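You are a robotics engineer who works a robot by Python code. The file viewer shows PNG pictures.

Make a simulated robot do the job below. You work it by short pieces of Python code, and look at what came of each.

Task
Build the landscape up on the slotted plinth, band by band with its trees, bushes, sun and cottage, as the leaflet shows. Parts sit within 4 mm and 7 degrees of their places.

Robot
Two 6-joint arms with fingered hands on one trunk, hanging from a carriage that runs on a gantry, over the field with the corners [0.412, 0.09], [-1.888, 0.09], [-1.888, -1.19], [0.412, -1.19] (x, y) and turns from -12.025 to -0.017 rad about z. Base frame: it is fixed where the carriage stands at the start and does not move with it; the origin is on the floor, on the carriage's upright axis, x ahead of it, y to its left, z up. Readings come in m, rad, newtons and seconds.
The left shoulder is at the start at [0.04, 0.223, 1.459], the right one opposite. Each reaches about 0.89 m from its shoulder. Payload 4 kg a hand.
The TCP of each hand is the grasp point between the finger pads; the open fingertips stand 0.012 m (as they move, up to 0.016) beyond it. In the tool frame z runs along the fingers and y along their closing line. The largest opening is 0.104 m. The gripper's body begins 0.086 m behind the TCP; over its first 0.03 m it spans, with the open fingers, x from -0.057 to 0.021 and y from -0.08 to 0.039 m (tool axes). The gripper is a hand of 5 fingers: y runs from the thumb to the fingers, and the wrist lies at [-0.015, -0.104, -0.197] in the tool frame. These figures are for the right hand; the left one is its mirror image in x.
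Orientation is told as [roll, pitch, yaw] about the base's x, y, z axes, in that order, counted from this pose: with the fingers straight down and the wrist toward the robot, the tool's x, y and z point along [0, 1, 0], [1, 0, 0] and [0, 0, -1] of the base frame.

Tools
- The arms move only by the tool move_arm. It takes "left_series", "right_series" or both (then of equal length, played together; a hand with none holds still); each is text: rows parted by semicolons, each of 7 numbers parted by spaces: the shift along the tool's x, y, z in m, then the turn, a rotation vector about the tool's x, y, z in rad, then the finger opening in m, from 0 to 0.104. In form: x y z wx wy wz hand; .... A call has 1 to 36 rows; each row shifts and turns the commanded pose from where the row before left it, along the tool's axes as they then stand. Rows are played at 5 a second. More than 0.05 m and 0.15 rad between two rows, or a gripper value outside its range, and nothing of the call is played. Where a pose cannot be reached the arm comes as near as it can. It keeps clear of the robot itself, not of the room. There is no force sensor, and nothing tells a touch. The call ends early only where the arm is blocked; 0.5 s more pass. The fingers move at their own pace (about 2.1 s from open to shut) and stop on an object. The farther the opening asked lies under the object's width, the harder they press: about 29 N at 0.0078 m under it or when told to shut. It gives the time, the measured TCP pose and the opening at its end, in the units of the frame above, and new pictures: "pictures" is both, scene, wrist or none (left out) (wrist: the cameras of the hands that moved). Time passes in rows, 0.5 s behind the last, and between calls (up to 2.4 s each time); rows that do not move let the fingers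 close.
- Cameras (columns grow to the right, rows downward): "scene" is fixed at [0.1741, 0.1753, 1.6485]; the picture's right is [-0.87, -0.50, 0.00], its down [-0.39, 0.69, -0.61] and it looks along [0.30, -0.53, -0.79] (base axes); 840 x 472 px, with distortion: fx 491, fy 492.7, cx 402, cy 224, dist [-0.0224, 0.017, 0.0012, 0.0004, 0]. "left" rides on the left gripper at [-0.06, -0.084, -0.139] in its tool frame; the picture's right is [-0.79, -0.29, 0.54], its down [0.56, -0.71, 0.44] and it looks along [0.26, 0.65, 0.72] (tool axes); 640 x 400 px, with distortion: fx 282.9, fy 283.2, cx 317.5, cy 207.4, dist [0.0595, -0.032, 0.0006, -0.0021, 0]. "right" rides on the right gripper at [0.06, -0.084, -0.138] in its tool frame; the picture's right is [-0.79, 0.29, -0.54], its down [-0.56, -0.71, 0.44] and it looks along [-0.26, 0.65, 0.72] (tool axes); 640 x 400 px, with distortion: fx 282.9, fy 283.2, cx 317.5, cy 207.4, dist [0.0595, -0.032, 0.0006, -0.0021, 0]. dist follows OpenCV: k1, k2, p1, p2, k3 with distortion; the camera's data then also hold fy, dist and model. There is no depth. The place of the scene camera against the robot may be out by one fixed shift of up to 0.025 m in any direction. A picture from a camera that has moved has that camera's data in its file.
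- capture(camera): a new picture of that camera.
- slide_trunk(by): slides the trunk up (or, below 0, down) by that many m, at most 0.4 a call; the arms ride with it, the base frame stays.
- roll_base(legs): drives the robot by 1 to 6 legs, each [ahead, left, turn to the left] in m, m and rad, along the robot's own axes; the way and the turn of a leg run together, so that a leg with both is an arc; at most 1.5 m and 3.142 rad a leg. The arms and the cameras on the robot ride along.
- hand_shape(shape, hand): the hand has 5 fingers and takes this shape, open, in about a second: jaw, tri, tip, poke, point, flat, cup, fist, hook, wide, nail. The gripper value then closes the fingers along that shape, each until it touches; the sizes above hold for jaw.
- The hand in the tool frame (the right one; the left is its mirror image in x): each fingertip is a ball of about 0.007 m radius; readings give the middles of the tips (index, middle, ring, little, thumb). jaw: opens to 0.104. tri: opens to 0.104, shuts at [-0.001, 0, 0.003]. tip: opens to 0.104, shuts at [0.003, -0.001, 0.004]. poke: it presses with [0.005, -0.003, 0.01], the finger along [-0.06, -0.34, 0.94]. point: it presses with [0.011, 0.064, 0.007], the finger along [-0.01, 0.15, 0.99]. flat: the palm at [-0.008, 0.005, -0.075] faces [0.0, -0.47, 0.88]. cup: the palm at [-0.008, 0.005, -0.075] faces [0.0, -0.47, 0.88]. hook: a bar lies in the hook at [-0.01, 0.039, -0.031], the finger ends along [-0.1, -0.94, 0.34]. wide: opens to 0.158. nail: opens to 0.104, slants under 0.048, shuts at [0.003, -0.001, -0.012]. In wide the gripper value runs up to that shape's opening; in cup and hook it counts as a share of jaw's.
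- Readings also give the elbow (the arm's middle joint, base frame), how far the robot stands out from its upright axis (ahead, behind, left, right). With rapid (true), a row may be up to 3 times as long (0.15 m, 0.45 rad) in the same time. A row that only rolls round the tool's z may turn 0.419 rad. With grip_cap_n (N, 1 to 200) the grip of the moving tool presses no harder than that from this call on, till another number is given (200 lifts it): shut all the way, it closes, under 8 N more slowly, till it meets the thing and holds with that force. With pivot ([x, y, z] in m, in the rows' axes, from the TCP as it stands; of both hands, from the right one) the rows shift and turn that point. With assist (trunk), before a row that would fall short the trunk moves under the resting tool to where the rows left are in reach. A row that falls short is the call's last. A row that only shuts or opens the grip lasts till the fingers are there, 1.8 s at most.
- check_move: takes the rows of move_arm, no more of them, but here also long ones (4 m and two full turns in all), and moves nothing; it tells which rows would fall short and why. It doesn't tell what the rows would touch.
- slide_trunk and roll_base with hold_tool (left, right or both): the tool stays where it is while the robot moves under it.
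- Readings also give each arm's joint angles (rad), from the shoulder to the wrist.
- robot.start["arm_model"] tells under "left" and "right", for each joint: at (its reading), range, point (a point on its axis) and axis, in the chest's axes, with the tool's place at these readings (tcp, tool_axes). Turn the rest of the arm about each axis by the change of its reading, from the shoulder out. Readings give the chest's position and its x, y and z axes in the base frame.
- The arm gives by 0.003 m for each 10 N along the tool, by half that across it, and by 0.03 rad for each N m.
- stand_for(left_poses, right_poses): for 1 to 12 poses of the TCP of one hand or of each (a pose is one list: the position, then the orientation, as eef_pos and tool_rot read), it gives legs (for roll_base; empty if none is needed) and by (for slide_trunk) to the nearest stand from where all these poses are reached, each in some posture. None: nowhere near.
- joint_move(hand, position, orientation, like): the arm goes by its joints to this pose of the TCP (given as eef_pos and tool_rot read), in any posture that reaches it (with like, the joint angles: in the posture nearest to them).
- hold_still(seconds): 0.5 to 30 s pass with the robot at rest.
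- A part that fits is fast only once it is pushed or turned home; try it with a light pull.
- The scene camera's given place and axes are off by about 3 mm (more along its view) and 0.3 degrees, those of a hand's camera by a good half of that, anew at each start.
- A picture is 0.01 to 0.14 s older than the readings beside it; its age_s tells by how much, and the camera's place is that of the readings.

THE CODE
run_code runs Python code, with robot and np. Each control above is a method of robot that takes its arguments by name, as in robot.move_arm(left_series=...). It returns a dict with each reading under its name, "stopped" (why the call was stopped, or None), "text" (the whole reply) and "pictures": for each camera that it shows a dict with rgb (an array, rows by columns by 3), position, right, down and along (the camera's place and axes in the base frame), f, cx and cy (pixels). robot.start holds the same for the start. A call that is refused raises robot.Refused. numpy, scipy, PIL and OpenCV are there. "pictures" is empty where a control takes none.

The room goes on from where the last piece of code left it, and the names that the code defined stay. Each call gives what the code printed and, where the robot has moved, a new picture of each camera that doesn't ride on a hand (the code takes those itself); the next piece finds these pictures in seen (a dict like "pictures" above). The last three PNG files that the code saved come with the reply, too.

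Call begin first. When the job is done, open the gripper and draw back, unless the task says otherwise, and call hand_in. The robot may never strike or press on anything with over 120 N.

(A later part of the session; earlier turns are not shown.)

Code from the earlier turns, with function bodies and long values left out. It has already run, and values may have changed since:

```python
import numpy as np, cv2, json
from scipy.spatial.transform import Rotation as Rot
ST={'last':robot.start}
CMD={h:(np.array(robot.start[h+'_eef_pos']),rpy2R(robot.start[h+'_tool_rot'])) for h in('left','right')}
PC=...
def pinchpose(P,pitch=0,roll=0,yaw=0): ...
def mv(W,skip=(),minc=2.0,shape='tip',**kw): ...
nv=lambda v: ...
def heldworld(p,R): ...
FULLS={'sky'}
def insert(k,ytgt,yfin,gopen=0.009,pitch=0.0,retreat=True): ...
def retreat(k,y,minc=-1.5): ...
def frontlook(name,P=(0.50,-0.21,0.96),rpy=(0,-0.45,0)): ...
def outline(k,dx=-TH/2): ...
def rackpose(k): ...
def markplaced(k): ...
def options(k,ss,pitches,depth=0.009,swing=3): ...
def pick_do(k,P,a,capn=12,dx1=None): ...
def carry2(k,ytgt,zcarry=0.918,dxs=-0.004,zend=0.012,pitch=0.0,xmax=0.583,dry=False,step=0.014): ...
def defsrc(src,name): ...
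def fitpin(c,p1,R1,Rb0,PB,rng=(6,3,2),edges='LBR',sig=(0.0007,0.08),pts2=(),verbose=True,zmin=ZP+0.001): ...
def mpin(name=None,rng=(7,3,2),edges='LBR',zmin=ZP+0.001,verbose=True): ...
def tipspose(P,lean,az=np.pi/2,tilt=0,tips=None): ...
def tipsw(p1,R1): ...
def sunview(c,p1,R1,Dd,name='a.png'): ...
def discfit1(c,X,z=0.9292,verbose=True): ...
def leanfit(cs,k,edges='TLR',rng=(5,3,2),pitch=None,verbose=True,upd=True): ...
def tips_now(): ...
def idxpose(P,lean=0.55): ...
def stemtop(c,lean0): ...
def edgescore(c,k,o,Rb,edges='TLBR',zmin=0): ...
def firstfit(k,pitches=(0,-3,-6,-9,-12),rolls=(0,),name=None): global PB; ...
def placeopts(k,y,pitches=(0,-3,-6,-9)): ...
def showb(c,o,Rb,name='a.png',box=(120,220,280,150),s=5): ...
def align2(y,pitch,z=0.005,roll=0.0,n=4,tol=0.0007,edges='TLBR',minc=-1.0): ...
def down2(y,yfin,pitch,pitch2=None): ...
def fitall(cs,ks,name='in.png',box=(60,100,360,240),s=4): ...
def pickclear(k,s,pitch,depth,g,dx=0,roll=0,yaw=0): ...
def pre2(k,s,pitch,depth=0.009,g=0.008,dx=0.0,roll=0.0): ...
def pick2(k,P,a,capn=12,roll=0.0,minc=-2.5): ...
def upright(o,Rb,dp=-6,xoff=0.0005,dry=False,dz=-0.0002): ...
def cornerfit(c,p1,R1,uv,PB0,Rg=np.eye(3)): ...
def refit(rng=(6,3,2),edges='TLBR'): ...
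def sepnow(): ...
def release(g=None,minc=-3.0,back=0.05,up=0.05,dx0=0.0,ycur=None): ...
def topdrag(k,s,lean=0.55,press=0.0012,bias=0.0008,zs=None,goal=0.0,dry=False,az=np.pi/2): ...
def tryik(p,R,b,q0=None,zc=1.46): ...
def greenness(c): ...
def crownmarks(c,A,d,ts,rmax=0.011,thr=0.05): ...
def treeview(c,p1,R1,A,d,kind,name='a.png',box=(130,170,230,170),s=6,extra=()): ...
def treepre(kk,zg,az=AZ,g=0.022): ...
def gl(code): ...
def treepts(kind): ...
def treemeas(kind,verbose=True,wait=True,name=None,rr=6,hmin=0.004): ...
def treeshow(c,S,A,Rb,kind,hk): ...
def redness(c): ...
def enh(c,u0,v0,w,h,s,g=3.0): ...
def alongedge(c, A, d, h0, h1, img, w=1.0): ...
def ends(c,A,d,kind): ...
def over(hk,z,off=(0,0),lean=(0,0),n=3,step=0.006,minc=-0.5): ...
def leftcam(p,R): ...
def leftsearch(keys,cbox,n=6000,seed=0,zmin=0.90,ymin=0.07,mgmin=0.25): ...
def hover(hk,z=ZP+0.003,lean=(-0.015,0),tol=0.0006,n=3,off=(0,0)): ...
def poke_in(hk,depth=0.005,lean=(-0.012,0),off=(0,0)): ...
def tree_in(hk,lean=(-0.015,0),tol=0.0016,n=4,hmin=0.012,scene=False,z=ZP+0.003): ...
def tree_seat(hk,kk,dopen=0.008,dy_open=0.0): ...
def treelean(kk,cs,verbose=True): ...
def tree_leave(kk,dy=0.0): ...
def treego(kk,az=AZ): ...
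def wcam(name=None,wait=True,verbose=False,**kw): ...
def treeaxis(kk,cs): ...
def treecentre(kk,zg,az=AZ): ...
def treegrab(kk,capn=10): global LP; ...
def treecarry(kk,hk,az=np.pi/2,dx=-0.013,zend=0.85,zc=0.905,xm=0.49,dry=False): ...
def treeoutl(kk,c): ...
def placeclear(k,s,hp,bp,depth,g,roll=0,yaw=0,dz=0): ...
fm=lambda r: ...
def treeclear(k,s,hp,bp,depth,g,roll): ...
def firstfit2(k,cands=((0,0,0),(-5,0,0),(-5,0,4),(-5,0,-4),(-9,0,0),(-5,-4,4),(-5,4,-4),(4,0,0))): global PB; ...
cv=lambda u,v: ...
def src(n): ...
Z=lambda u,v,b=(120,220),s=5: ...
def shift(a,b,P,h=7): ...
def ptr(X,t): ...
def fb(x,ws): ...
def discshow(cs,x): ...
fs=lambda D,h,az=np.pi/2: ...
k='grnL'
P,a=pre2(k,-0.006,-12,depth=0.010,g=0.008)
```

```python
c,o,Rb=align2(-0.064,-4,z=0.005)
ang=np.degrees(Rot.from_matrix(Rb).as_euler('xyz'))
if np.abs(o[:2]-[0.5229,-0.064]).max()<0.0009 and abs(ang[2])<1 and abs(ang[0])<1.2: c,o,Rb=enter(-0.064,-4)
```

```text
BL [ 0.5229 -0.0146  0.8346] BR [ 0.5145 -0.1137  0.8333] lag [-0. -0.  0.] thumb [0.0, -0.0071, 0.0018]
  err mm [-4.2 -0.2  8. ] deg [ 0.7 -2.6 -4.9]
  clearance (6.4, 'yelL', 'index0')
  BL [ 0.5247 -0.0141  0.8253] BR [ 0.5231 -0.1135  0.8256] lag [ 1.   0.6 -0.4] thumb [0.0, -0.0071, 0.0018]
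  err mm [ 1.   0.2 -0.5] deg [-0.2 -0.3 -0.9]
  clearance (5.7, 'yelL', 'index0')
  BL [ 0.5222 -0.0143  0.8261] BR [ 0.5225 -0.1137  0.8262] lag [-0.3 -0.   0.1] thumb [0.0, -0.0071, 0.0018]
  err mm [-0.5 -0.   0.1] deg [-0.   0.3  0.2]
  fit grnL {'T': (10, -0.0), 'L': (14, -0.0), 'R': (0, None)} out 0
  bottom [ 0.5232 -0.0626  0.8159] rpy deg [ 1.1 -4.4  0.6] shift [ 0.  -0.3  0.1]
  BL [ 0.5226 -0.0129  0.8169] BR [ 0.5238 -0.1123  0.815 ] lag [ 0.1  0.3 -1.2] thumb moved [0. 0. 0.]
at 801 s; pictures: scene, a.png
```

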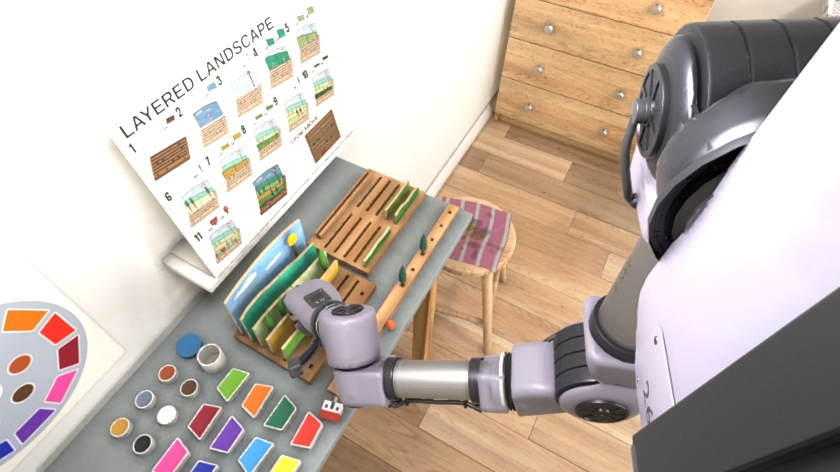

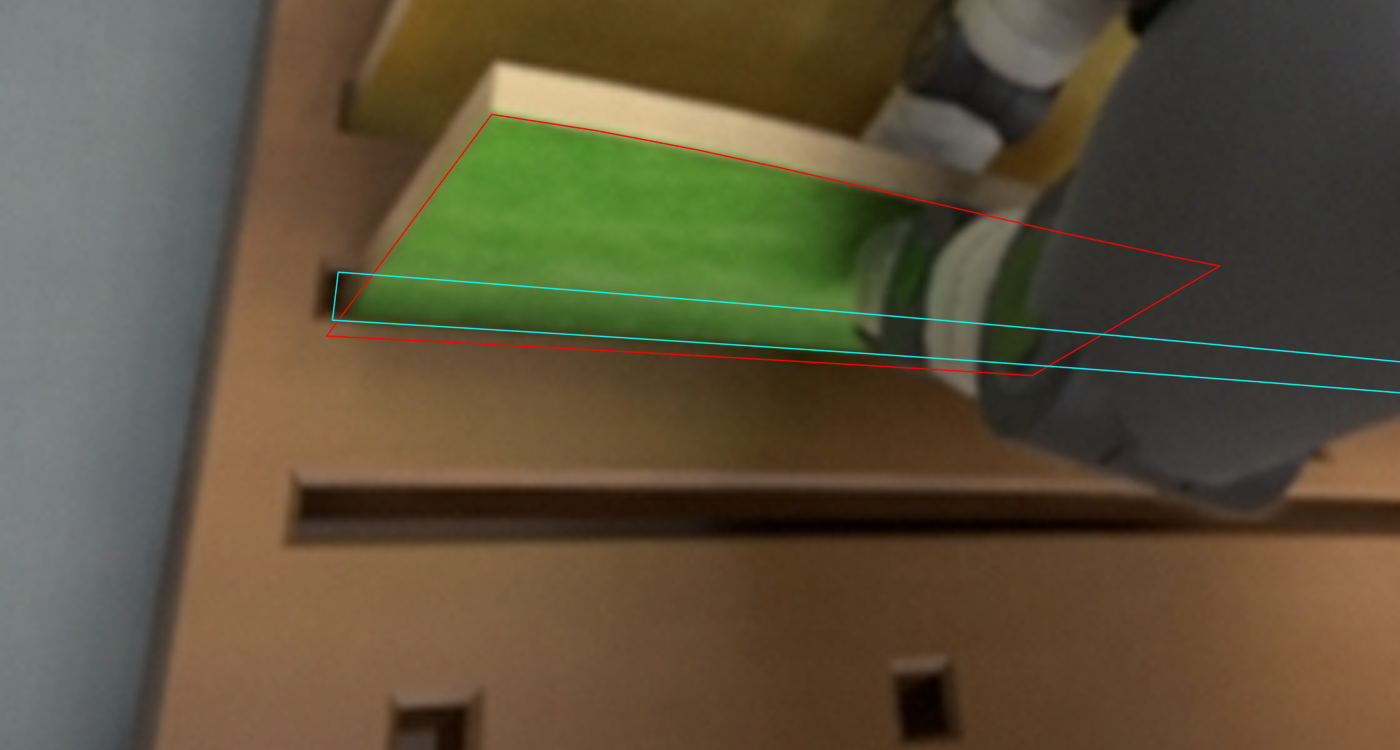

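```python
o,Rb=heldworld(*CMD['right']); c,o,Rb=seat(o,Rb,-0.0617,-2.5); upright(o,Rb,dp=-7,xoff=0.0,dry=True)
```

```text
fit grnL {'T': (10, -0.01), 'L': (12, 0.02), 'R': (0, None)} out 0
  bottom [ 0.5238 -0.0611  0.8096] rpy deg [ 0.9 -3.3 -0. ] shift [ 0.1 -0.6  0.3]
  BL [ 0.5237 -0.0114  0.8104] BR [ 0.5238 -0.1108  0.8089] lag [0.4 0.  0.7] pinch height over floor 0.0402 PB [ 0.0004 -0.0052  0.04  ]
dx 1.4 [(2.8, 'yelL', 'index1'), (8.5, 't2', 'index1')] [(-1.1, 'yelL', 'index1'), (5.1, 't2', 'index1')]
at 803 s; pictures: scene, a.png
```

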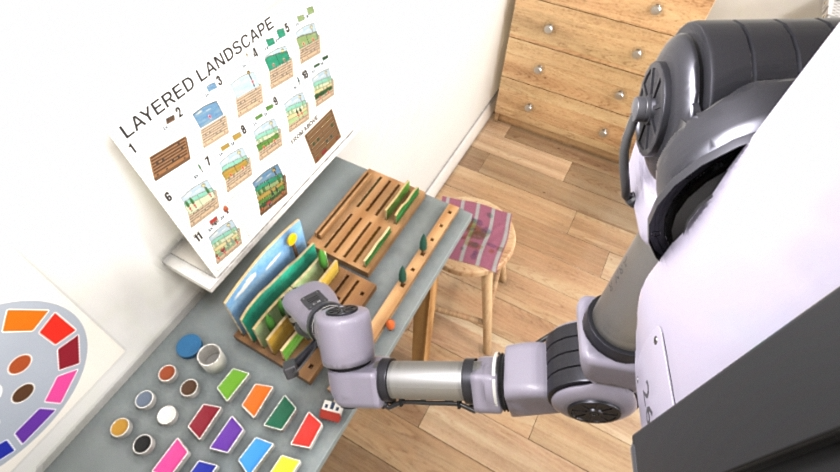

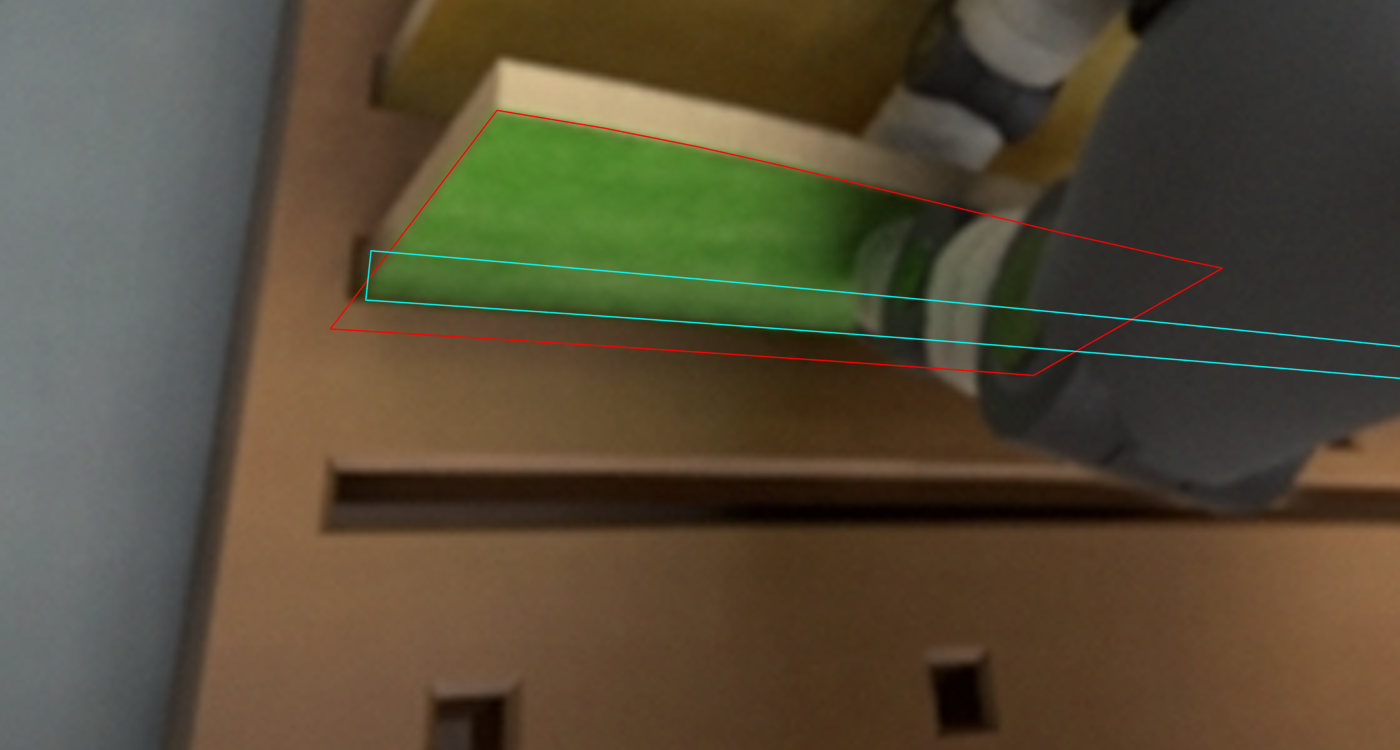

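```python
o[1]=-0.062; c,o,Rb=upright(o,Rb,dp=-9,xoff=0.0003,dz=-0.0003)
c=release(); FULLS.add('grn')
```

```text
dx 1.7 [(3.4, 'yelL', 'index1'), (9.5, 't2', 'index1')] [(-0.4, 'yelL', 'index1'), (5.9, 't2', 'index1')]
lag [-1.4  0.2 -0.3]
  fit grnL {'T': (10, -0.08), 'L': (12, -0.03), 'R': (0, None)} out 0
  bottom [ 0.5231 -0.0616  0.8092] rpy deg [ 0.  -1.8 -0. ] shift [0.  0.4 0.2]
reading 0.0026 sep 0.0132 open to 0.0091
sep 0.0196 tips [[ 0.5325 -0.0678  0.8511]
 [ 0.5136 -0.0652  0.8464]] 0.0075
Traceback (most recent call last):
  File "code238", line 2, in <module>
    c=release(); FULLS.add('grn')
  File "code136", line 6, in release
    if sepnow()<0.0215: raise RuntimeError('not open enough')
                        ^^^^^^^^^^^^^^^^^^^^^^^^^^^^^^^^^^^^^
RuntimeError: not open enough
at 807 s; pictures: scene, a.png
```

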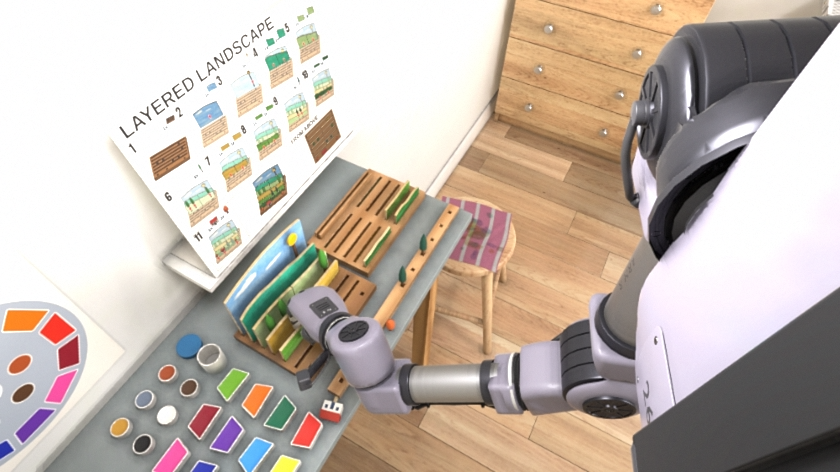

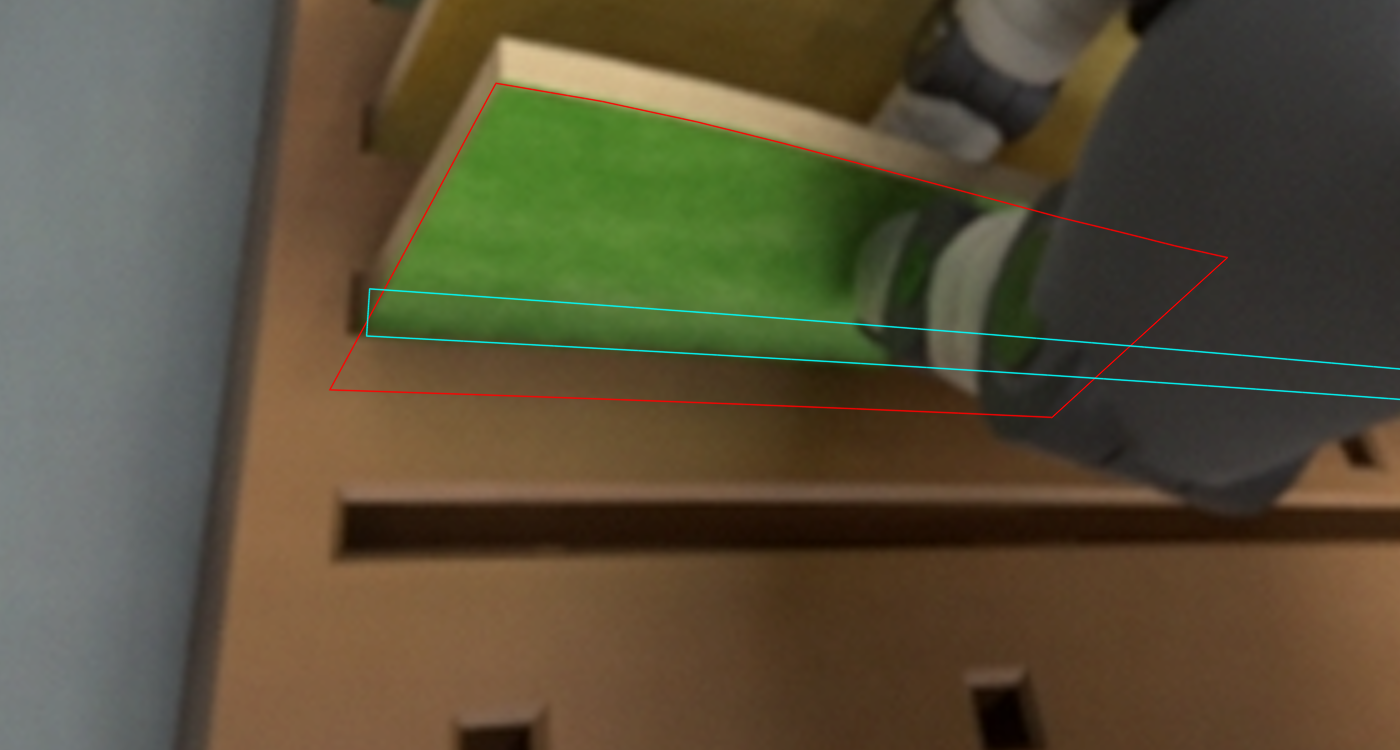

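```python
c=release(g=0.0122,dx0=-0.0005); FULLS.add('grn')
```

```text
reading 0.0075 sep 0.0196 open to 0.0122
sep 0.0274 tips [[ 0.5363 -0.0683  0.852 ]
 [ 0.5102 -0.0636  0.8449]] 0.0146
  fit grnL {'T': (10, -0.13), 'L': (12, -0.05), 'R': (0, None)} out 0
  bottom [ 0.5228 -0.0613  0.8092] rpy deg [ 0.   1.2 -0. ] shift [0.  0.7 0.2]
path clearance (-2.2, 'yelL', 'index1')
  fit grnL {'T': (11, -0.01), 'L': (12, 0.08), 'R': (0, None)} out 0
  bottom [ 0.5229 -0.0613  0.8099] rpy deg [ 0.   0.6 -0. ] shift [ 0.  -0.   0.7]
path clearance (-1.3, 'yelL', 'index0')
path clearance (6.6, 'yelL', 'index0')
  fit yelL {'T': (25, 0.05), 'L': (8, -0.09), 'R': (0, None)} out 10
  bottom [ 0.5464 -0.061   0.809 ] rpy deg [-0.   3.3  0. ] shift [ 0.   0.7 -0. ]
  not seen yelR
  fit grnL {'T': (21, 0.07), 'L': (11, -0.14), 'R': (0, None)} out 1
  bottom [ 0.5228 -0.061   0.809 ] rpy deg [-0.   1.4  0. ] shift [ 0.  1. -0.]
at 814 s; pictures: scene, in.png
```

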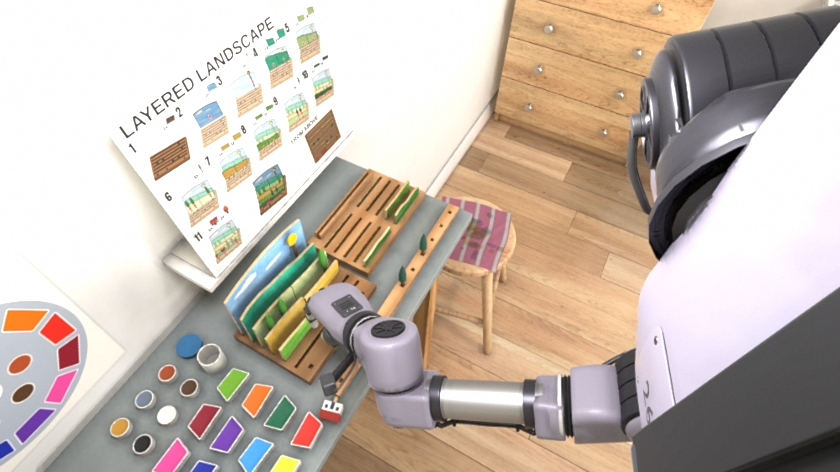

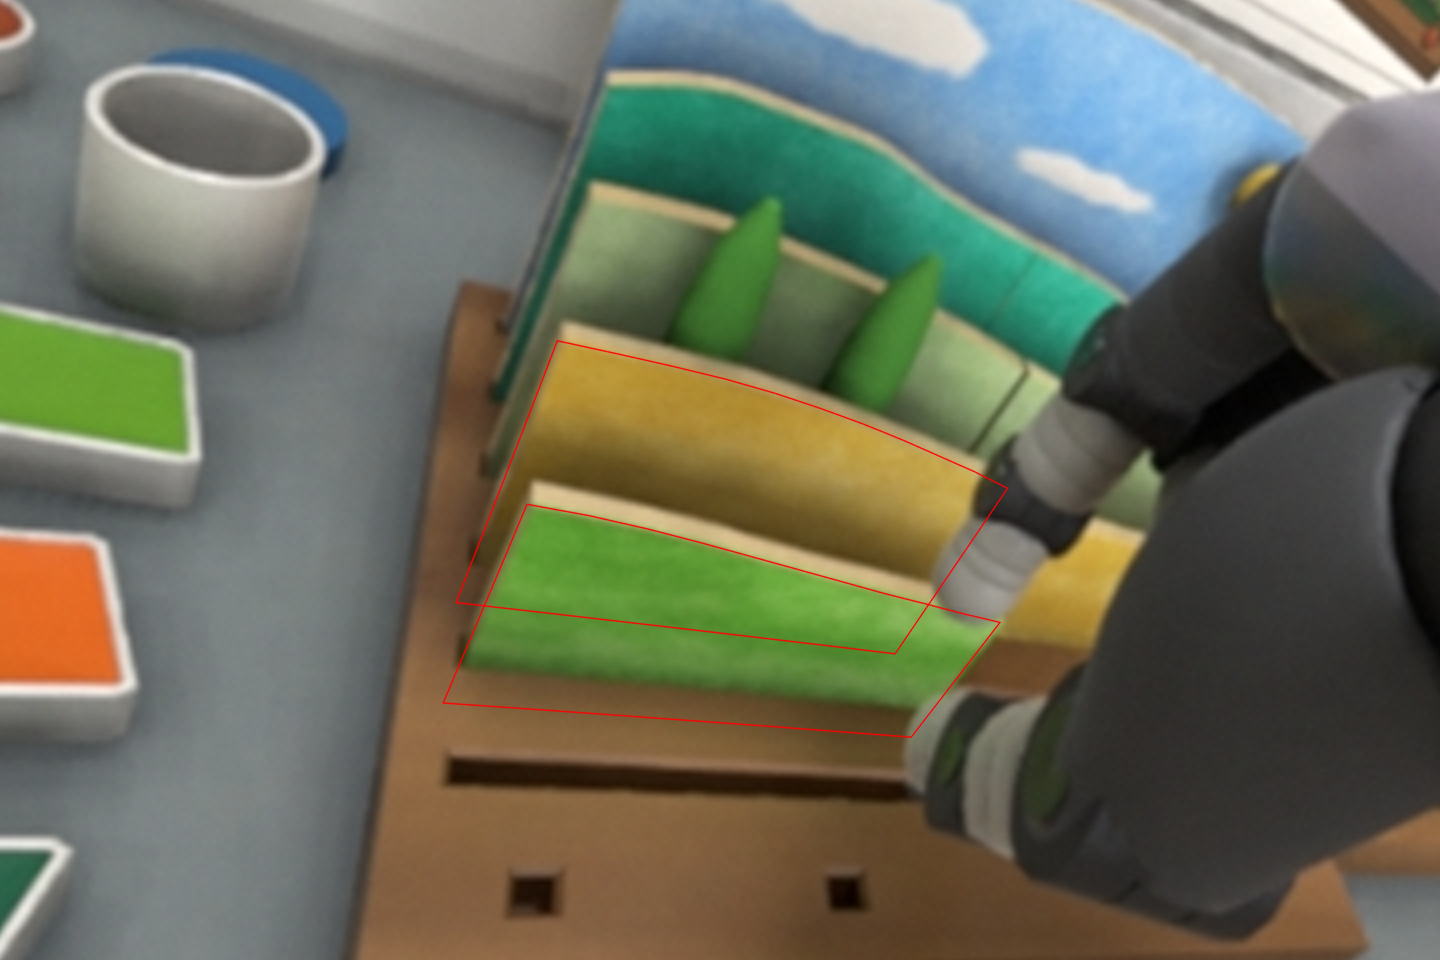

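```python
PC['grnL']['pos'][1]=-0.0615
k='grnR'; PC['grnR']['pos'][1]=-0.4198; PC['dgL']['pos'][1]=-0.42
for s in (-0.006,0.003):
  for roll in (0,):
    for pitch in (-4,-8,-12,-16):
        a=pickclear(k,s,pitch,0.009,0.008,roll=roll)[:2]
        b=[placeclear(k,s,pitch+dp,bp,0.009,g,roll=roll)[0] for dp,bp,g in ((0,-3,-0.002),(0,-1,0.008),(-6,-1,0.008))]
        print(s,roll,pitch,'|',fm(a[0]),fm(a[1]),'|',*[fm(x) for x in b])
```

```text
-0.006 0 -4 |  -1.7 dgL   thumb0    8.0 rack  thumb0  |  -1.1 yelR  index1   -6.2 yelR  index1   -3.8 yelR  index1 
-0.006 0 -8 |  -2.8 dgL   thumb0    7.3 rack  thumb0  |   0.2 yelR  index1   -4.7 yelR  index1   -2.0 yelR  index0 
-0.006 0 -12 |  -4.1 dgL   thumb0    6.5 rack  thumb0  |   1.7 yelR  index1   -2.8 yelR  index1   -0.8 yelR  index0 
-0.006 0 -16 |  -5.2 dgL   thumb0    5.8 rack  thumb0  |   3.2 yelR  index1   -1.4 yelR  index0    0.5 yelR  index0 
0.003 0 -4 |  -3.2 dgL   thumb0    7.6 rack  thumb0  |  -1.7 yelR  index1   -6.2 yelR  index1   -4.1 yelR  index1 
0.003 0 -8 |  -4.4 dgL   thumb0    6.8 rack  thumb0  |   0.2 yelR  index1   -4.8 yelR  index1   -2.3 yelR  index1 
0.003 0 -12 |  -5.2 dgL   thumb0    6.1 rack  thumb0  |   1.6 yelR  index1   -3.2 yelR  index1   -0.8 yelR  index0 
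0.003 0 -16 |  -6.5 dgL   thumb0    5.4 rack  thumb0  |   3.1 yelR  index1   -1.4 yelR  index0    0.5 yelR  index0
at 814 s; pictures: none, as the robot has not moved
```

```python
for s in (-0.02,-0.012,-0.006):
  for dep in (0.007,0.009):
    for pitch in (0,-4,-8):
        a=pickclear(k,s,pitch,dep,0.007,dx=0.002)[:2]
        b=[placeclear(k,s,hp,bp,dep,g)[0] for hp,bp,g in ((pitch-4,-4,-0.002),(-20,-1,0.008))]
        print(s,dep,pitch,'|',fm(a[0]),fm(a[1]),'|',*[fm(x) for x in b])
print(PC['yelR']['lean'])
```

```text
-0.02 0.007 0 |   2.4 dgL   thumb0   12.1 rack  thumb0  |   0.0 yelR  index1    0.2 yelR  index0 
-0.02 0.007 -4 |   1.6 dgL   thumb0   11.4 rack  thumb0  |   1.7 yelR  index1    0.2 yelR  index0 
-0.02 0.007 -8 |   0.7 dgL   thumb0   10.7 rack  thumb0  |   3.3 yelR  index0    0.2 yelR  index0 
-0.02 0.009 0 |   1.6 dgL   thumb0   10.1 rack  thumb0  |  -0.5 yelR  index1   -0.2 yelR  index0 
-0.02 0.009 -4 |   0.6 dgL   thumb0    9.4 rack  thumb0  |   0.9 yelR  index1   -0.2 yelR  index0 
-0.02 0.009 -8 |  -0.6 dgL   thumb0    8.7 rack  thumb0  |   2.5 yelR  index1   -0.2 yelR  index0 
-0.012 0.007 0 |   2.3 dgL   thumb0   11.3 rack  thumb0  |  -0.3 yelR  index1   -0.0 yelR  index0 
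-0.012 0.007 -4 |   1.5 dgL   thumb0   10.6 rack  thumb0  |   1.2 yelR  index1   -0.0 yelR  index0 
-0.012 0.007 -8 |   0.6 dgL   thumb0    9.9 rack  thumb0  |   2.9 yelR  index1   -0.0 yelR  index0 
-0.012 0.009 0 |   1.6 dgL   thumb0    9.3 rack  thumb0  |  -0.6 yelR  index1   -0.2 yelR  index0 
-0.012 0.009 -4 |   0.5 dgL   thumb0    8.6 rack  thumb0  |   0.7 yelR  index1   -0.2 yelR  index0 
-0.012 0.009 -8 |  -0.7 dgL   thumb0    7.9 rack  thumb0  |   2.2 yelR  index1   -0.2 yelR  index0 
-0.006 0.007 0 |   2.3 dgL   thumb0   10.8 rack  thumb0  |  -0.5 yelR  index1   -0.2 yelR  index0 
-0.006 0.007 -4 |   1.4 dgL   thumb0   10.1 rack  thumb0  |   1.0 yelR  index1   -0.2 yelR  index0 
-0.006 0.007 -8 |   0.5 dgL   thumb0    9.4 rack  thumb0  |   2.6 yelR  index1   -0.2 yelR  index0 
-0.006 0.009 0 |   1.5 dgL   thumb0    8.8 rack  thumb0  |  -0.8 yelR  index1   -0.2 yelR  index0 
-0.006 0.009 -4 |   0.4 dgL   thumb0    8.1 rack  thumb0  |   0.7 yelR  index1   -0.2 yelR  index0 
-0.006 0.009 -8 |  -0.8 dgL   thumb0    7.4 rack  thumb0  |   2.1 yelR  index1   -0.2 yelR  index0 
-0.031504784959043484
at 814 s; pictures: none, as the robot has not moved
```

```python
P,a=pre2(k,-0.010,-4,depth=0.008,g=0.008,dx=0.0015)
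```

```text
grip [ 0.5332 -0.4298  0.8397] [(0.1, 'dgL', 'thumb0'), (9.3, 'rack', 'thumb0'), (27.3, 'table', 'thumb0'), (70.9, 'dgR', 'thumb0')]
path clearance (12.0, 'grnR', 'thumb0')
right hand would fall short: row 2 (row 2: the arm would meet the robot's body; short by 0.025 m and 0.0 rad; another posture of the arm reaches the last pose; with assist the robot looks for a place from which the rows are in reach)
right fingertips at the last pose, as now bent (base frame): [[0.543, -0.434, 0.869], [0.516, -0.442, 0.919], [0.505, -0.455, 0.925], [0.494, -0.467, 0.93], [0.517, -0.428, 0.868]]
Traceback (most recent call last):
  File "code242", line 1, in <module>
    P,a=pre2(k,-0.010,-4,depth=0.008,g=0.008,dx=0.0015)
        ~~~~^^^^^^^^^^^^^^^^^^^^^^^^^^^^^^^^^^^^^^^^^^^
  File "code124", line 5, in pre2
    mv([(np.array([min(p[0],0.575),p[1],zs]),None,g),up,pinchpose(P+[0,0,depth+0.02],a,ro)],skip=[],quiet=True)
    ~~^^^^^^^^^^^^^^^^^^^^^^^^^^^^^^^^^^^^^^^^^^^^^^^^^^^^^^^^^^^^^^^^^^^^^^^^^^^^^^^^^^^^^^^^^^^^^^^^^^^^^^^^^
  File "code34", line 23, in mv
    return safego('right',W,**kw)
  File "code12", line 8, in safego
    print(c['text']); raise RuntimeError('not reachable')
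                      ^^^^^^^^^^^^^^^^^^^^^^^^^^^^^^^^^^^
RuntimeError: not reachable
at 814 s; pictures: scene
```

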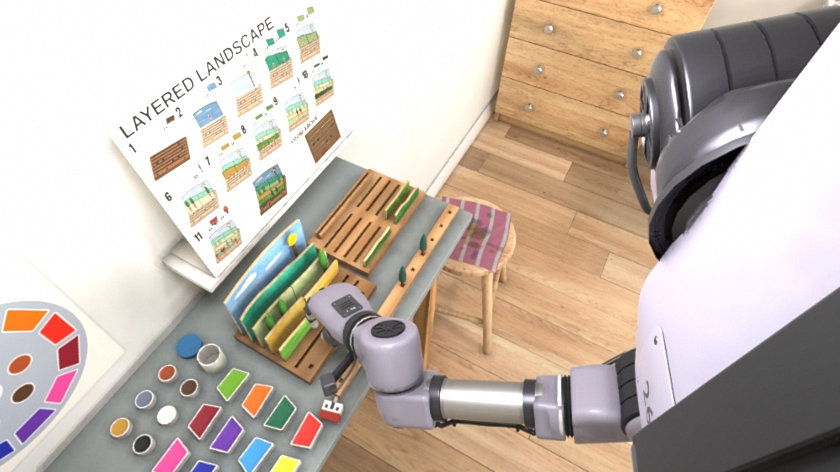

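```python
print(CMD['right'][0],ST['last']['right_joint_angles'] if 'right_joint_angles' in ST['last'] else [x for x in ST['last'].keys()])
mv([pinchpose([0.495,-0.16,0.915],np.radians(-12)),pinchpose([0.51,-0.24,0.93],np.radians(-6))],quiet=True)
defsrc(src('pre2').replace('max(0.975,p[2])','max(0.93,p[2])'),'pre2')
P,a=pre2(k,-0.010,-4,depth=0.008,g=0.008,dx=0.0015)
```

```text
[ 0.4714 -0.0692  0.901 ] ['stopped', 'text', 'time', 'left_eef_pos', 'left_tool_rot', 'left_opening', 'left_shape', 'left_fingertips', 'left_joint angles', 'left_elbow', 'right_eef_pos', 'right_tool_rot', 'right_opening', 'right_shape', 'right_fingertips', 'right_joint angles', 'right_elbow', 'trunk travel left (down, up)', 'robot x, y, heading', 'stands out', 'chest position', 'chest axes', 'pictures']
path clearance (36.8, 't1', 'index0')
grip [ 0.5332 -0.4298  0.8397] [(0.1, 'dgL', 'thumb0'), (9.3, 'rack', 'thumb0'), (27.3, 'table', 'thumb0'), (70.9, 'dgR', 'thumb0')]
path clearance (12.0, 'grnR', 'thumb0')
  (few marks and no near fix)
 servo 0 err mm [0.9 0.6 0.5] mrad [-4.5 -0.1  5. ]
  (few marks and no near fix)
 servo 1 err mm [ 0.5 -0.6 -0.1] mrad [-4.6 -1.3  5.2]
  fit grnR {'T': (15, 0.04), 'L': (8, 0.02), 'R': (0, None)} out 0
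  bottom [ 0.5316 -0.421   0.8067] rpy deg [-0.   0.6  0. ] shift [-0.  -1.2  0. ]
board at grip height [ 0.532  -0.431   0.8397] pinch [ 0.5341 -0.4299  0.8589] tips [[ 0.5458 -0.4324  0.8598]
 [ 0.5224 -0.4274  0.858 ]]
at 821 s; pictures: scene, pre.png
```

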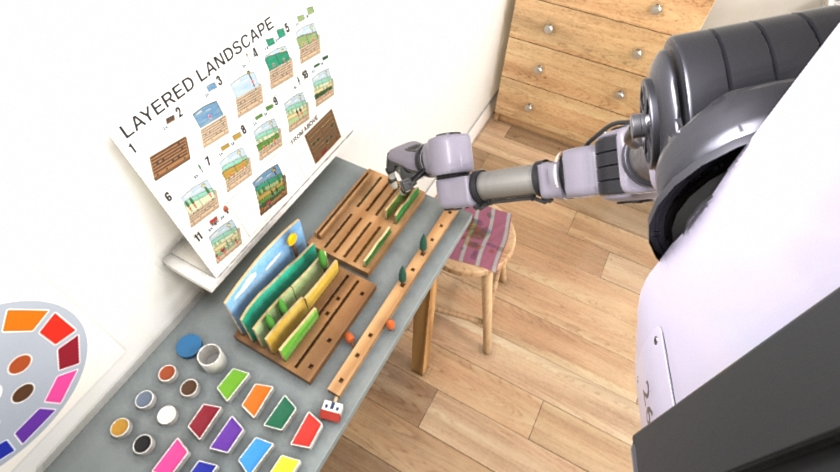

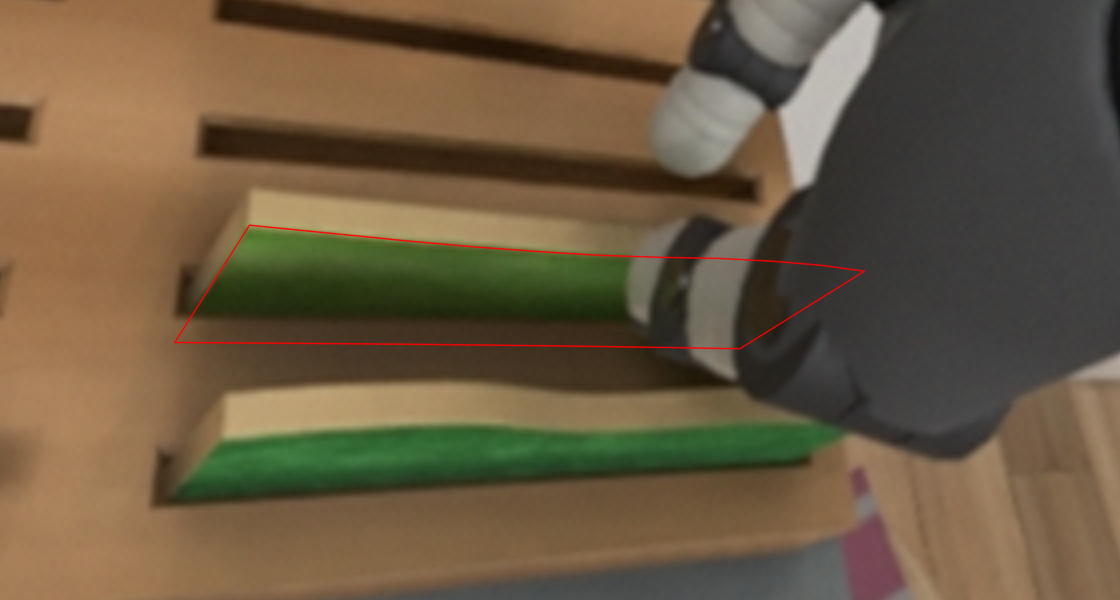

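```python
PC[k]['pos']=np.array([0.5317,-0.421]); P=np.array([0.5322,-0.4305,0.8393])
pick2(k,P,a,capn=18); c,o,Rb=firstfit2(k)
```

```text
path clearance (-1.0, 'dgL', 'thumb0')
  (few marks and no near fix)
lag [ 0.1  0.6 -0.2] tips [[ 0.5443 -0.432   0.8393]
 [ 0.5209 -0.4268  0.8376]]
  (few marks and no near fix)
0.0 [0.0063, 0.0058, 0.0031] [-0.0022, -0.0073, 0.0023] pinch [ 0.5321 -0.4303  0.8396]
  (few marks and no near fix)
lag [ 0.2 -0.3  0.1]
0.0 [0.0063, 0.0058, 0.0031] [-0.0011, -0.0068, 0.0028]
  (few marks and no near fix)
  fit grnR {'T': (12, 0.01), 'L': (11, -0.04), 'B': (12, 0.0), 'R': (0, None)} out 0
  bottom [ 0.5324 -0.4214  0.8323] rpy deg [ 0.1 -0.7  1. ] shift [-0. -0. -0.]
score 35 pinch in board [ 0.     -0.0089  0.0327] -> [ 0.0003 -0.0088  0.0332]
at 829 s; pictures: scene, pick.png, a.png
```

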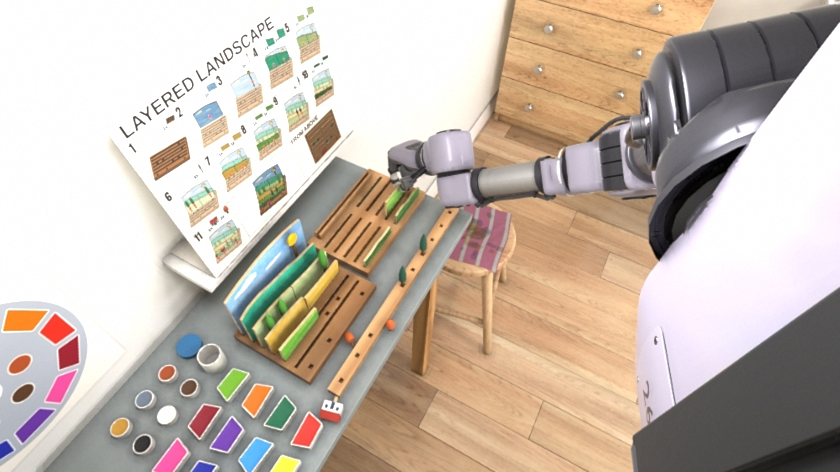

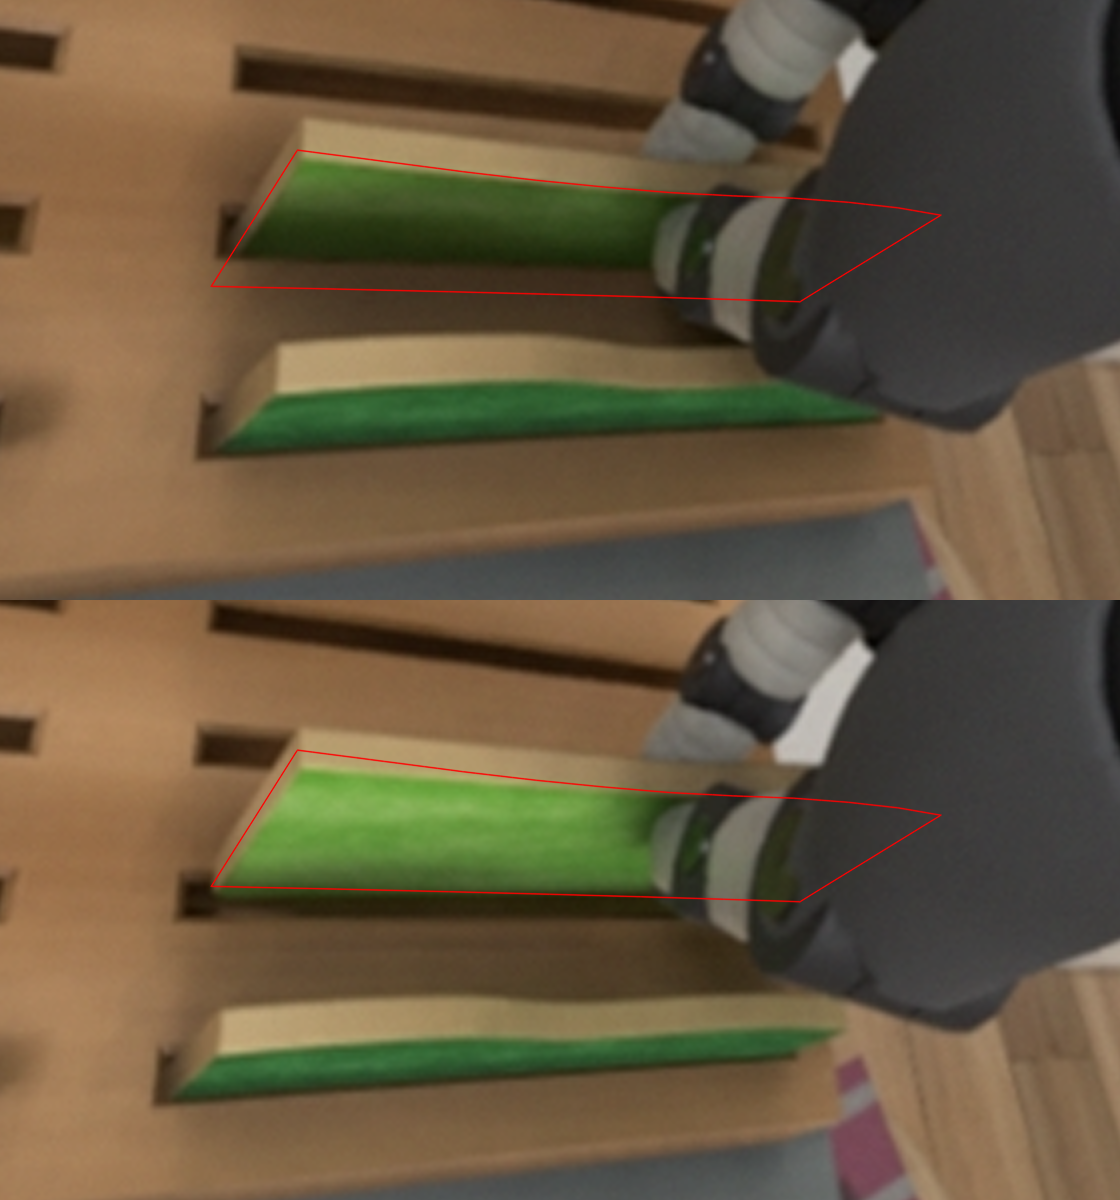

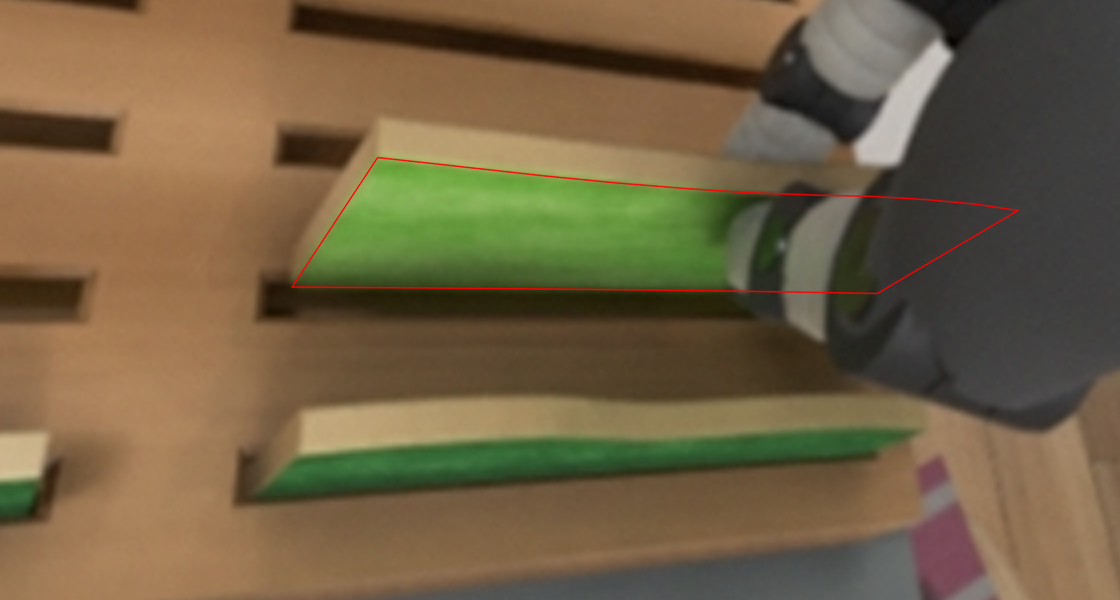

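```python
placeopts(k,-0.162,(-3,-6))
W=carry2(k,-0.168,zcarry=0.885,dxs=-0.005,zend=0.012,pitch=np.radians(-5),dry=True)
carry2(k,-0.168,zcarry=0.885,dxs=-0.005,zend=0.012,pitch=np.radians(-5))
c,o,Rb=refit(); print(ST['last']['right_fingertips'][4])
```

```text
-3 [((4.1, 'yelR', 'index0'), 0.5), ((1.7, 'yelR', 'index0'), -1.9), ((0.1, 'yelR', 'index1'), -3.8)]
-6 [((6.2, 'yelR', 'index0'), 2.6), ((4.2, 'yelR', 'index0'), 0.5), ((2.9, 'yelR', 'index1'), -0.9)]
0 (12.8, 'rack', 'held')
1 (12.8, 'rack', 'held')
2 (12.8, 'rack', 'held')
3 (5.2, 'grnL', 'held')
path clearance (5.2, 'grnL', 'held')
score 39 bottom [ 0.5167 -0.166   0.8342] [ 1.2 -4.9 -0.1]
[0.0001, -0.0073, 0.0018]
at 835 s; pictures: scene, a.png
```

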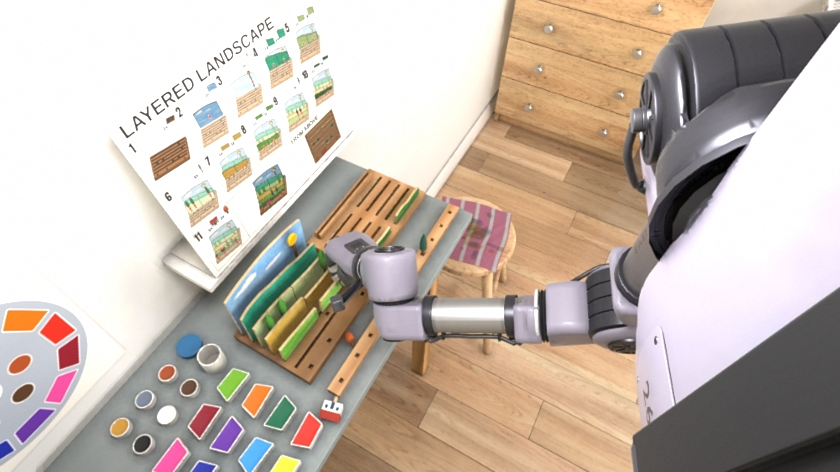

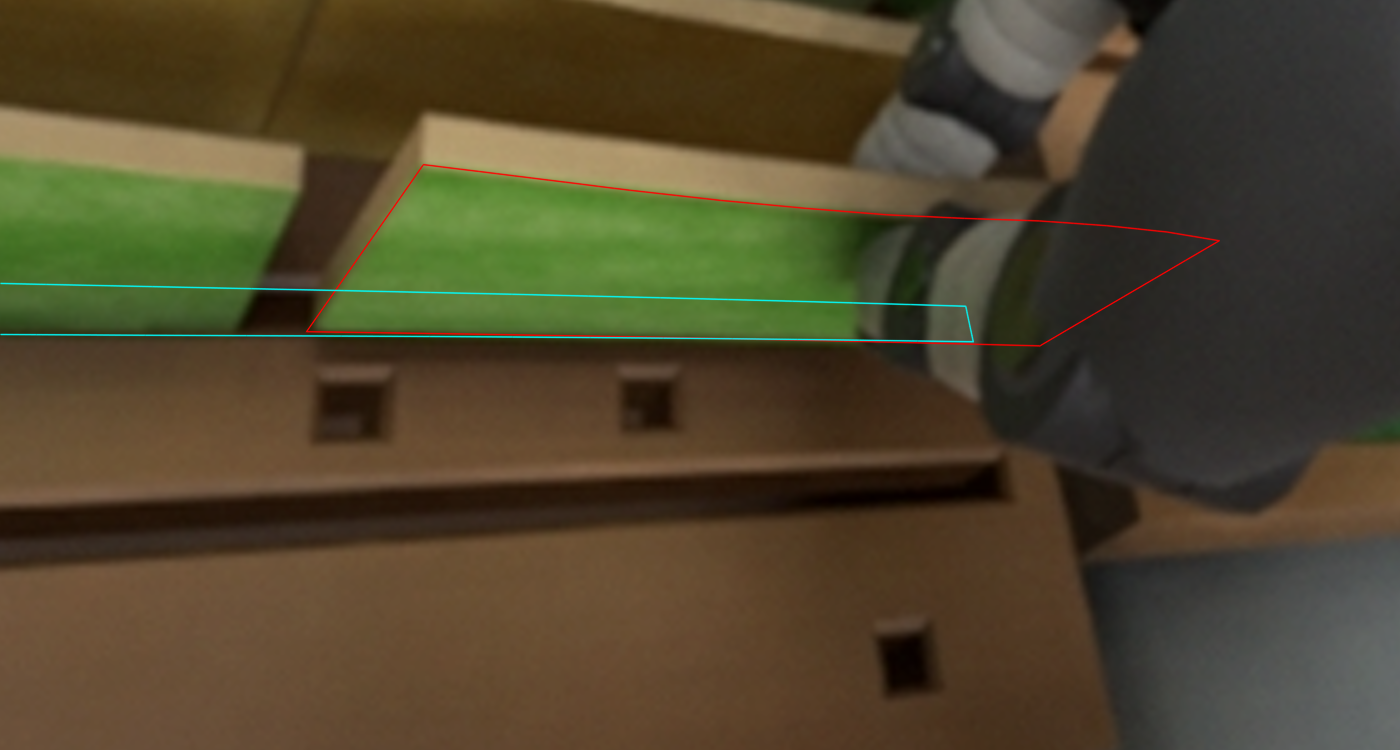

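```python
leanfit([c],'grnL')
c,o,Rb=align2(-0.165,-5,z=0.005,minc=-1.5)
ang=np.degrees(Rot.from_matrix(Rb).as_euler('xyz'))
if np.abs(o[:2]-[0.5229,-0.165]).max()<0.0009 and abs(ang[2])<1 and abs(ang[0])<1.2: c,o,Rb=enter(-0.1617,-5)
```

```text
fit grnL {'T': (17, -0.21), 'L': (0, None), 'R': (6, 0.01)} out 0
  bottom [ 0.5228 -0.0617  0.8091] rpy deg [-0.   1.4  0. ] shift [ 0.  -0.2  0.1]
  BL [ 0.5167 -0.1164  0.8353] BR [ 0.5166 -0.2158  0.8332] lag [-0.  -0.1  0.1] thumb [0.0001, -0.0073, 0.0018]
  err mm [-6.2 -1.1  8.2] deg [ 1.2  0.1 -0.1]
  clearance (1.6, 'grnL', 'held')
  BL [ 0.523  -0.1158  0.8256] BR [ 0.5225 -0.2152  0.8267] lag [-0.2 -0.1  0.2] thumb [0.0001, -0.0073, 0.0018]
  err mm [-0.1 -0.5  0.2] deg [-0.7  0.2 -0.3]
  fit grnR {'T': (12, -0.01), 'L': (9, 0.0), 'R': (0, None)} out 0
  bottom [ 0.5231 -0.1622  0.8162] rpy deg [-1.  -5.5  0.3] shift [-0.2 -0.1 -0.1]
  BL [ 0.5229 -0.1125  0.8154] BR [ 0.5234 -0.2119  0.8171] lag [-0.  -0.1 -0.5] thumb moved [0. 0. 0.]
at 839 s; pictures: scene, a.png
```

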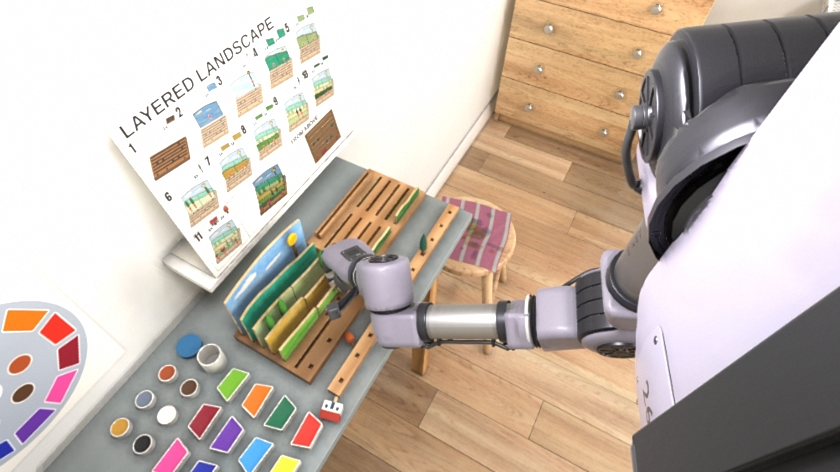

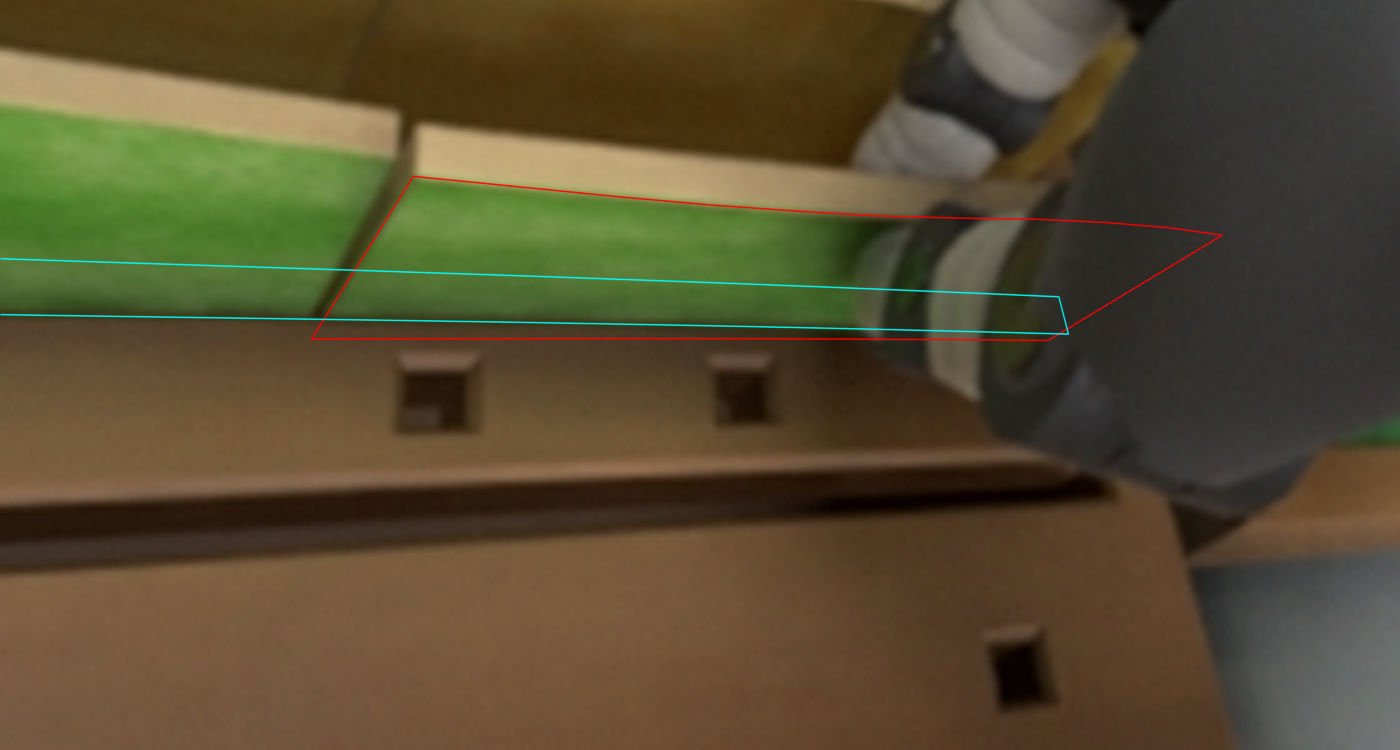

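```python
c,o,Rb=seat(o,Rb,-0.1618,-3.5); upright(o,Rb,dp=-10,xoff=-0.0005,dry=True)
```

```text
fit grnR {'T': (12, -0.03), 'L': (7, 0.01), 'R': (0, None)} out 0
  bottom [ 0.5236 -0.1618  0.8115] rpy deg [ 0.2 -3.1  0.3] shift [ 0.1 -0.2  0.1]
  BL [ 0.5233 -0.1121  0.8116] BR [ 0.5239 -0.2115  0.8113] lag [ 0.7 -0.   2.5] pinch height over floor 0.0355 PB [ 0.0003 -0.0088  0.0332]
dx 0.6 [(3.0, 'yelR', 'index0'), (11.0, 't1', 'middle1')] [(-1.2, 'yelR', 'index0'), (9.7, 't1', 'index1')]
at 841 s; pictures: scene, a.png
```

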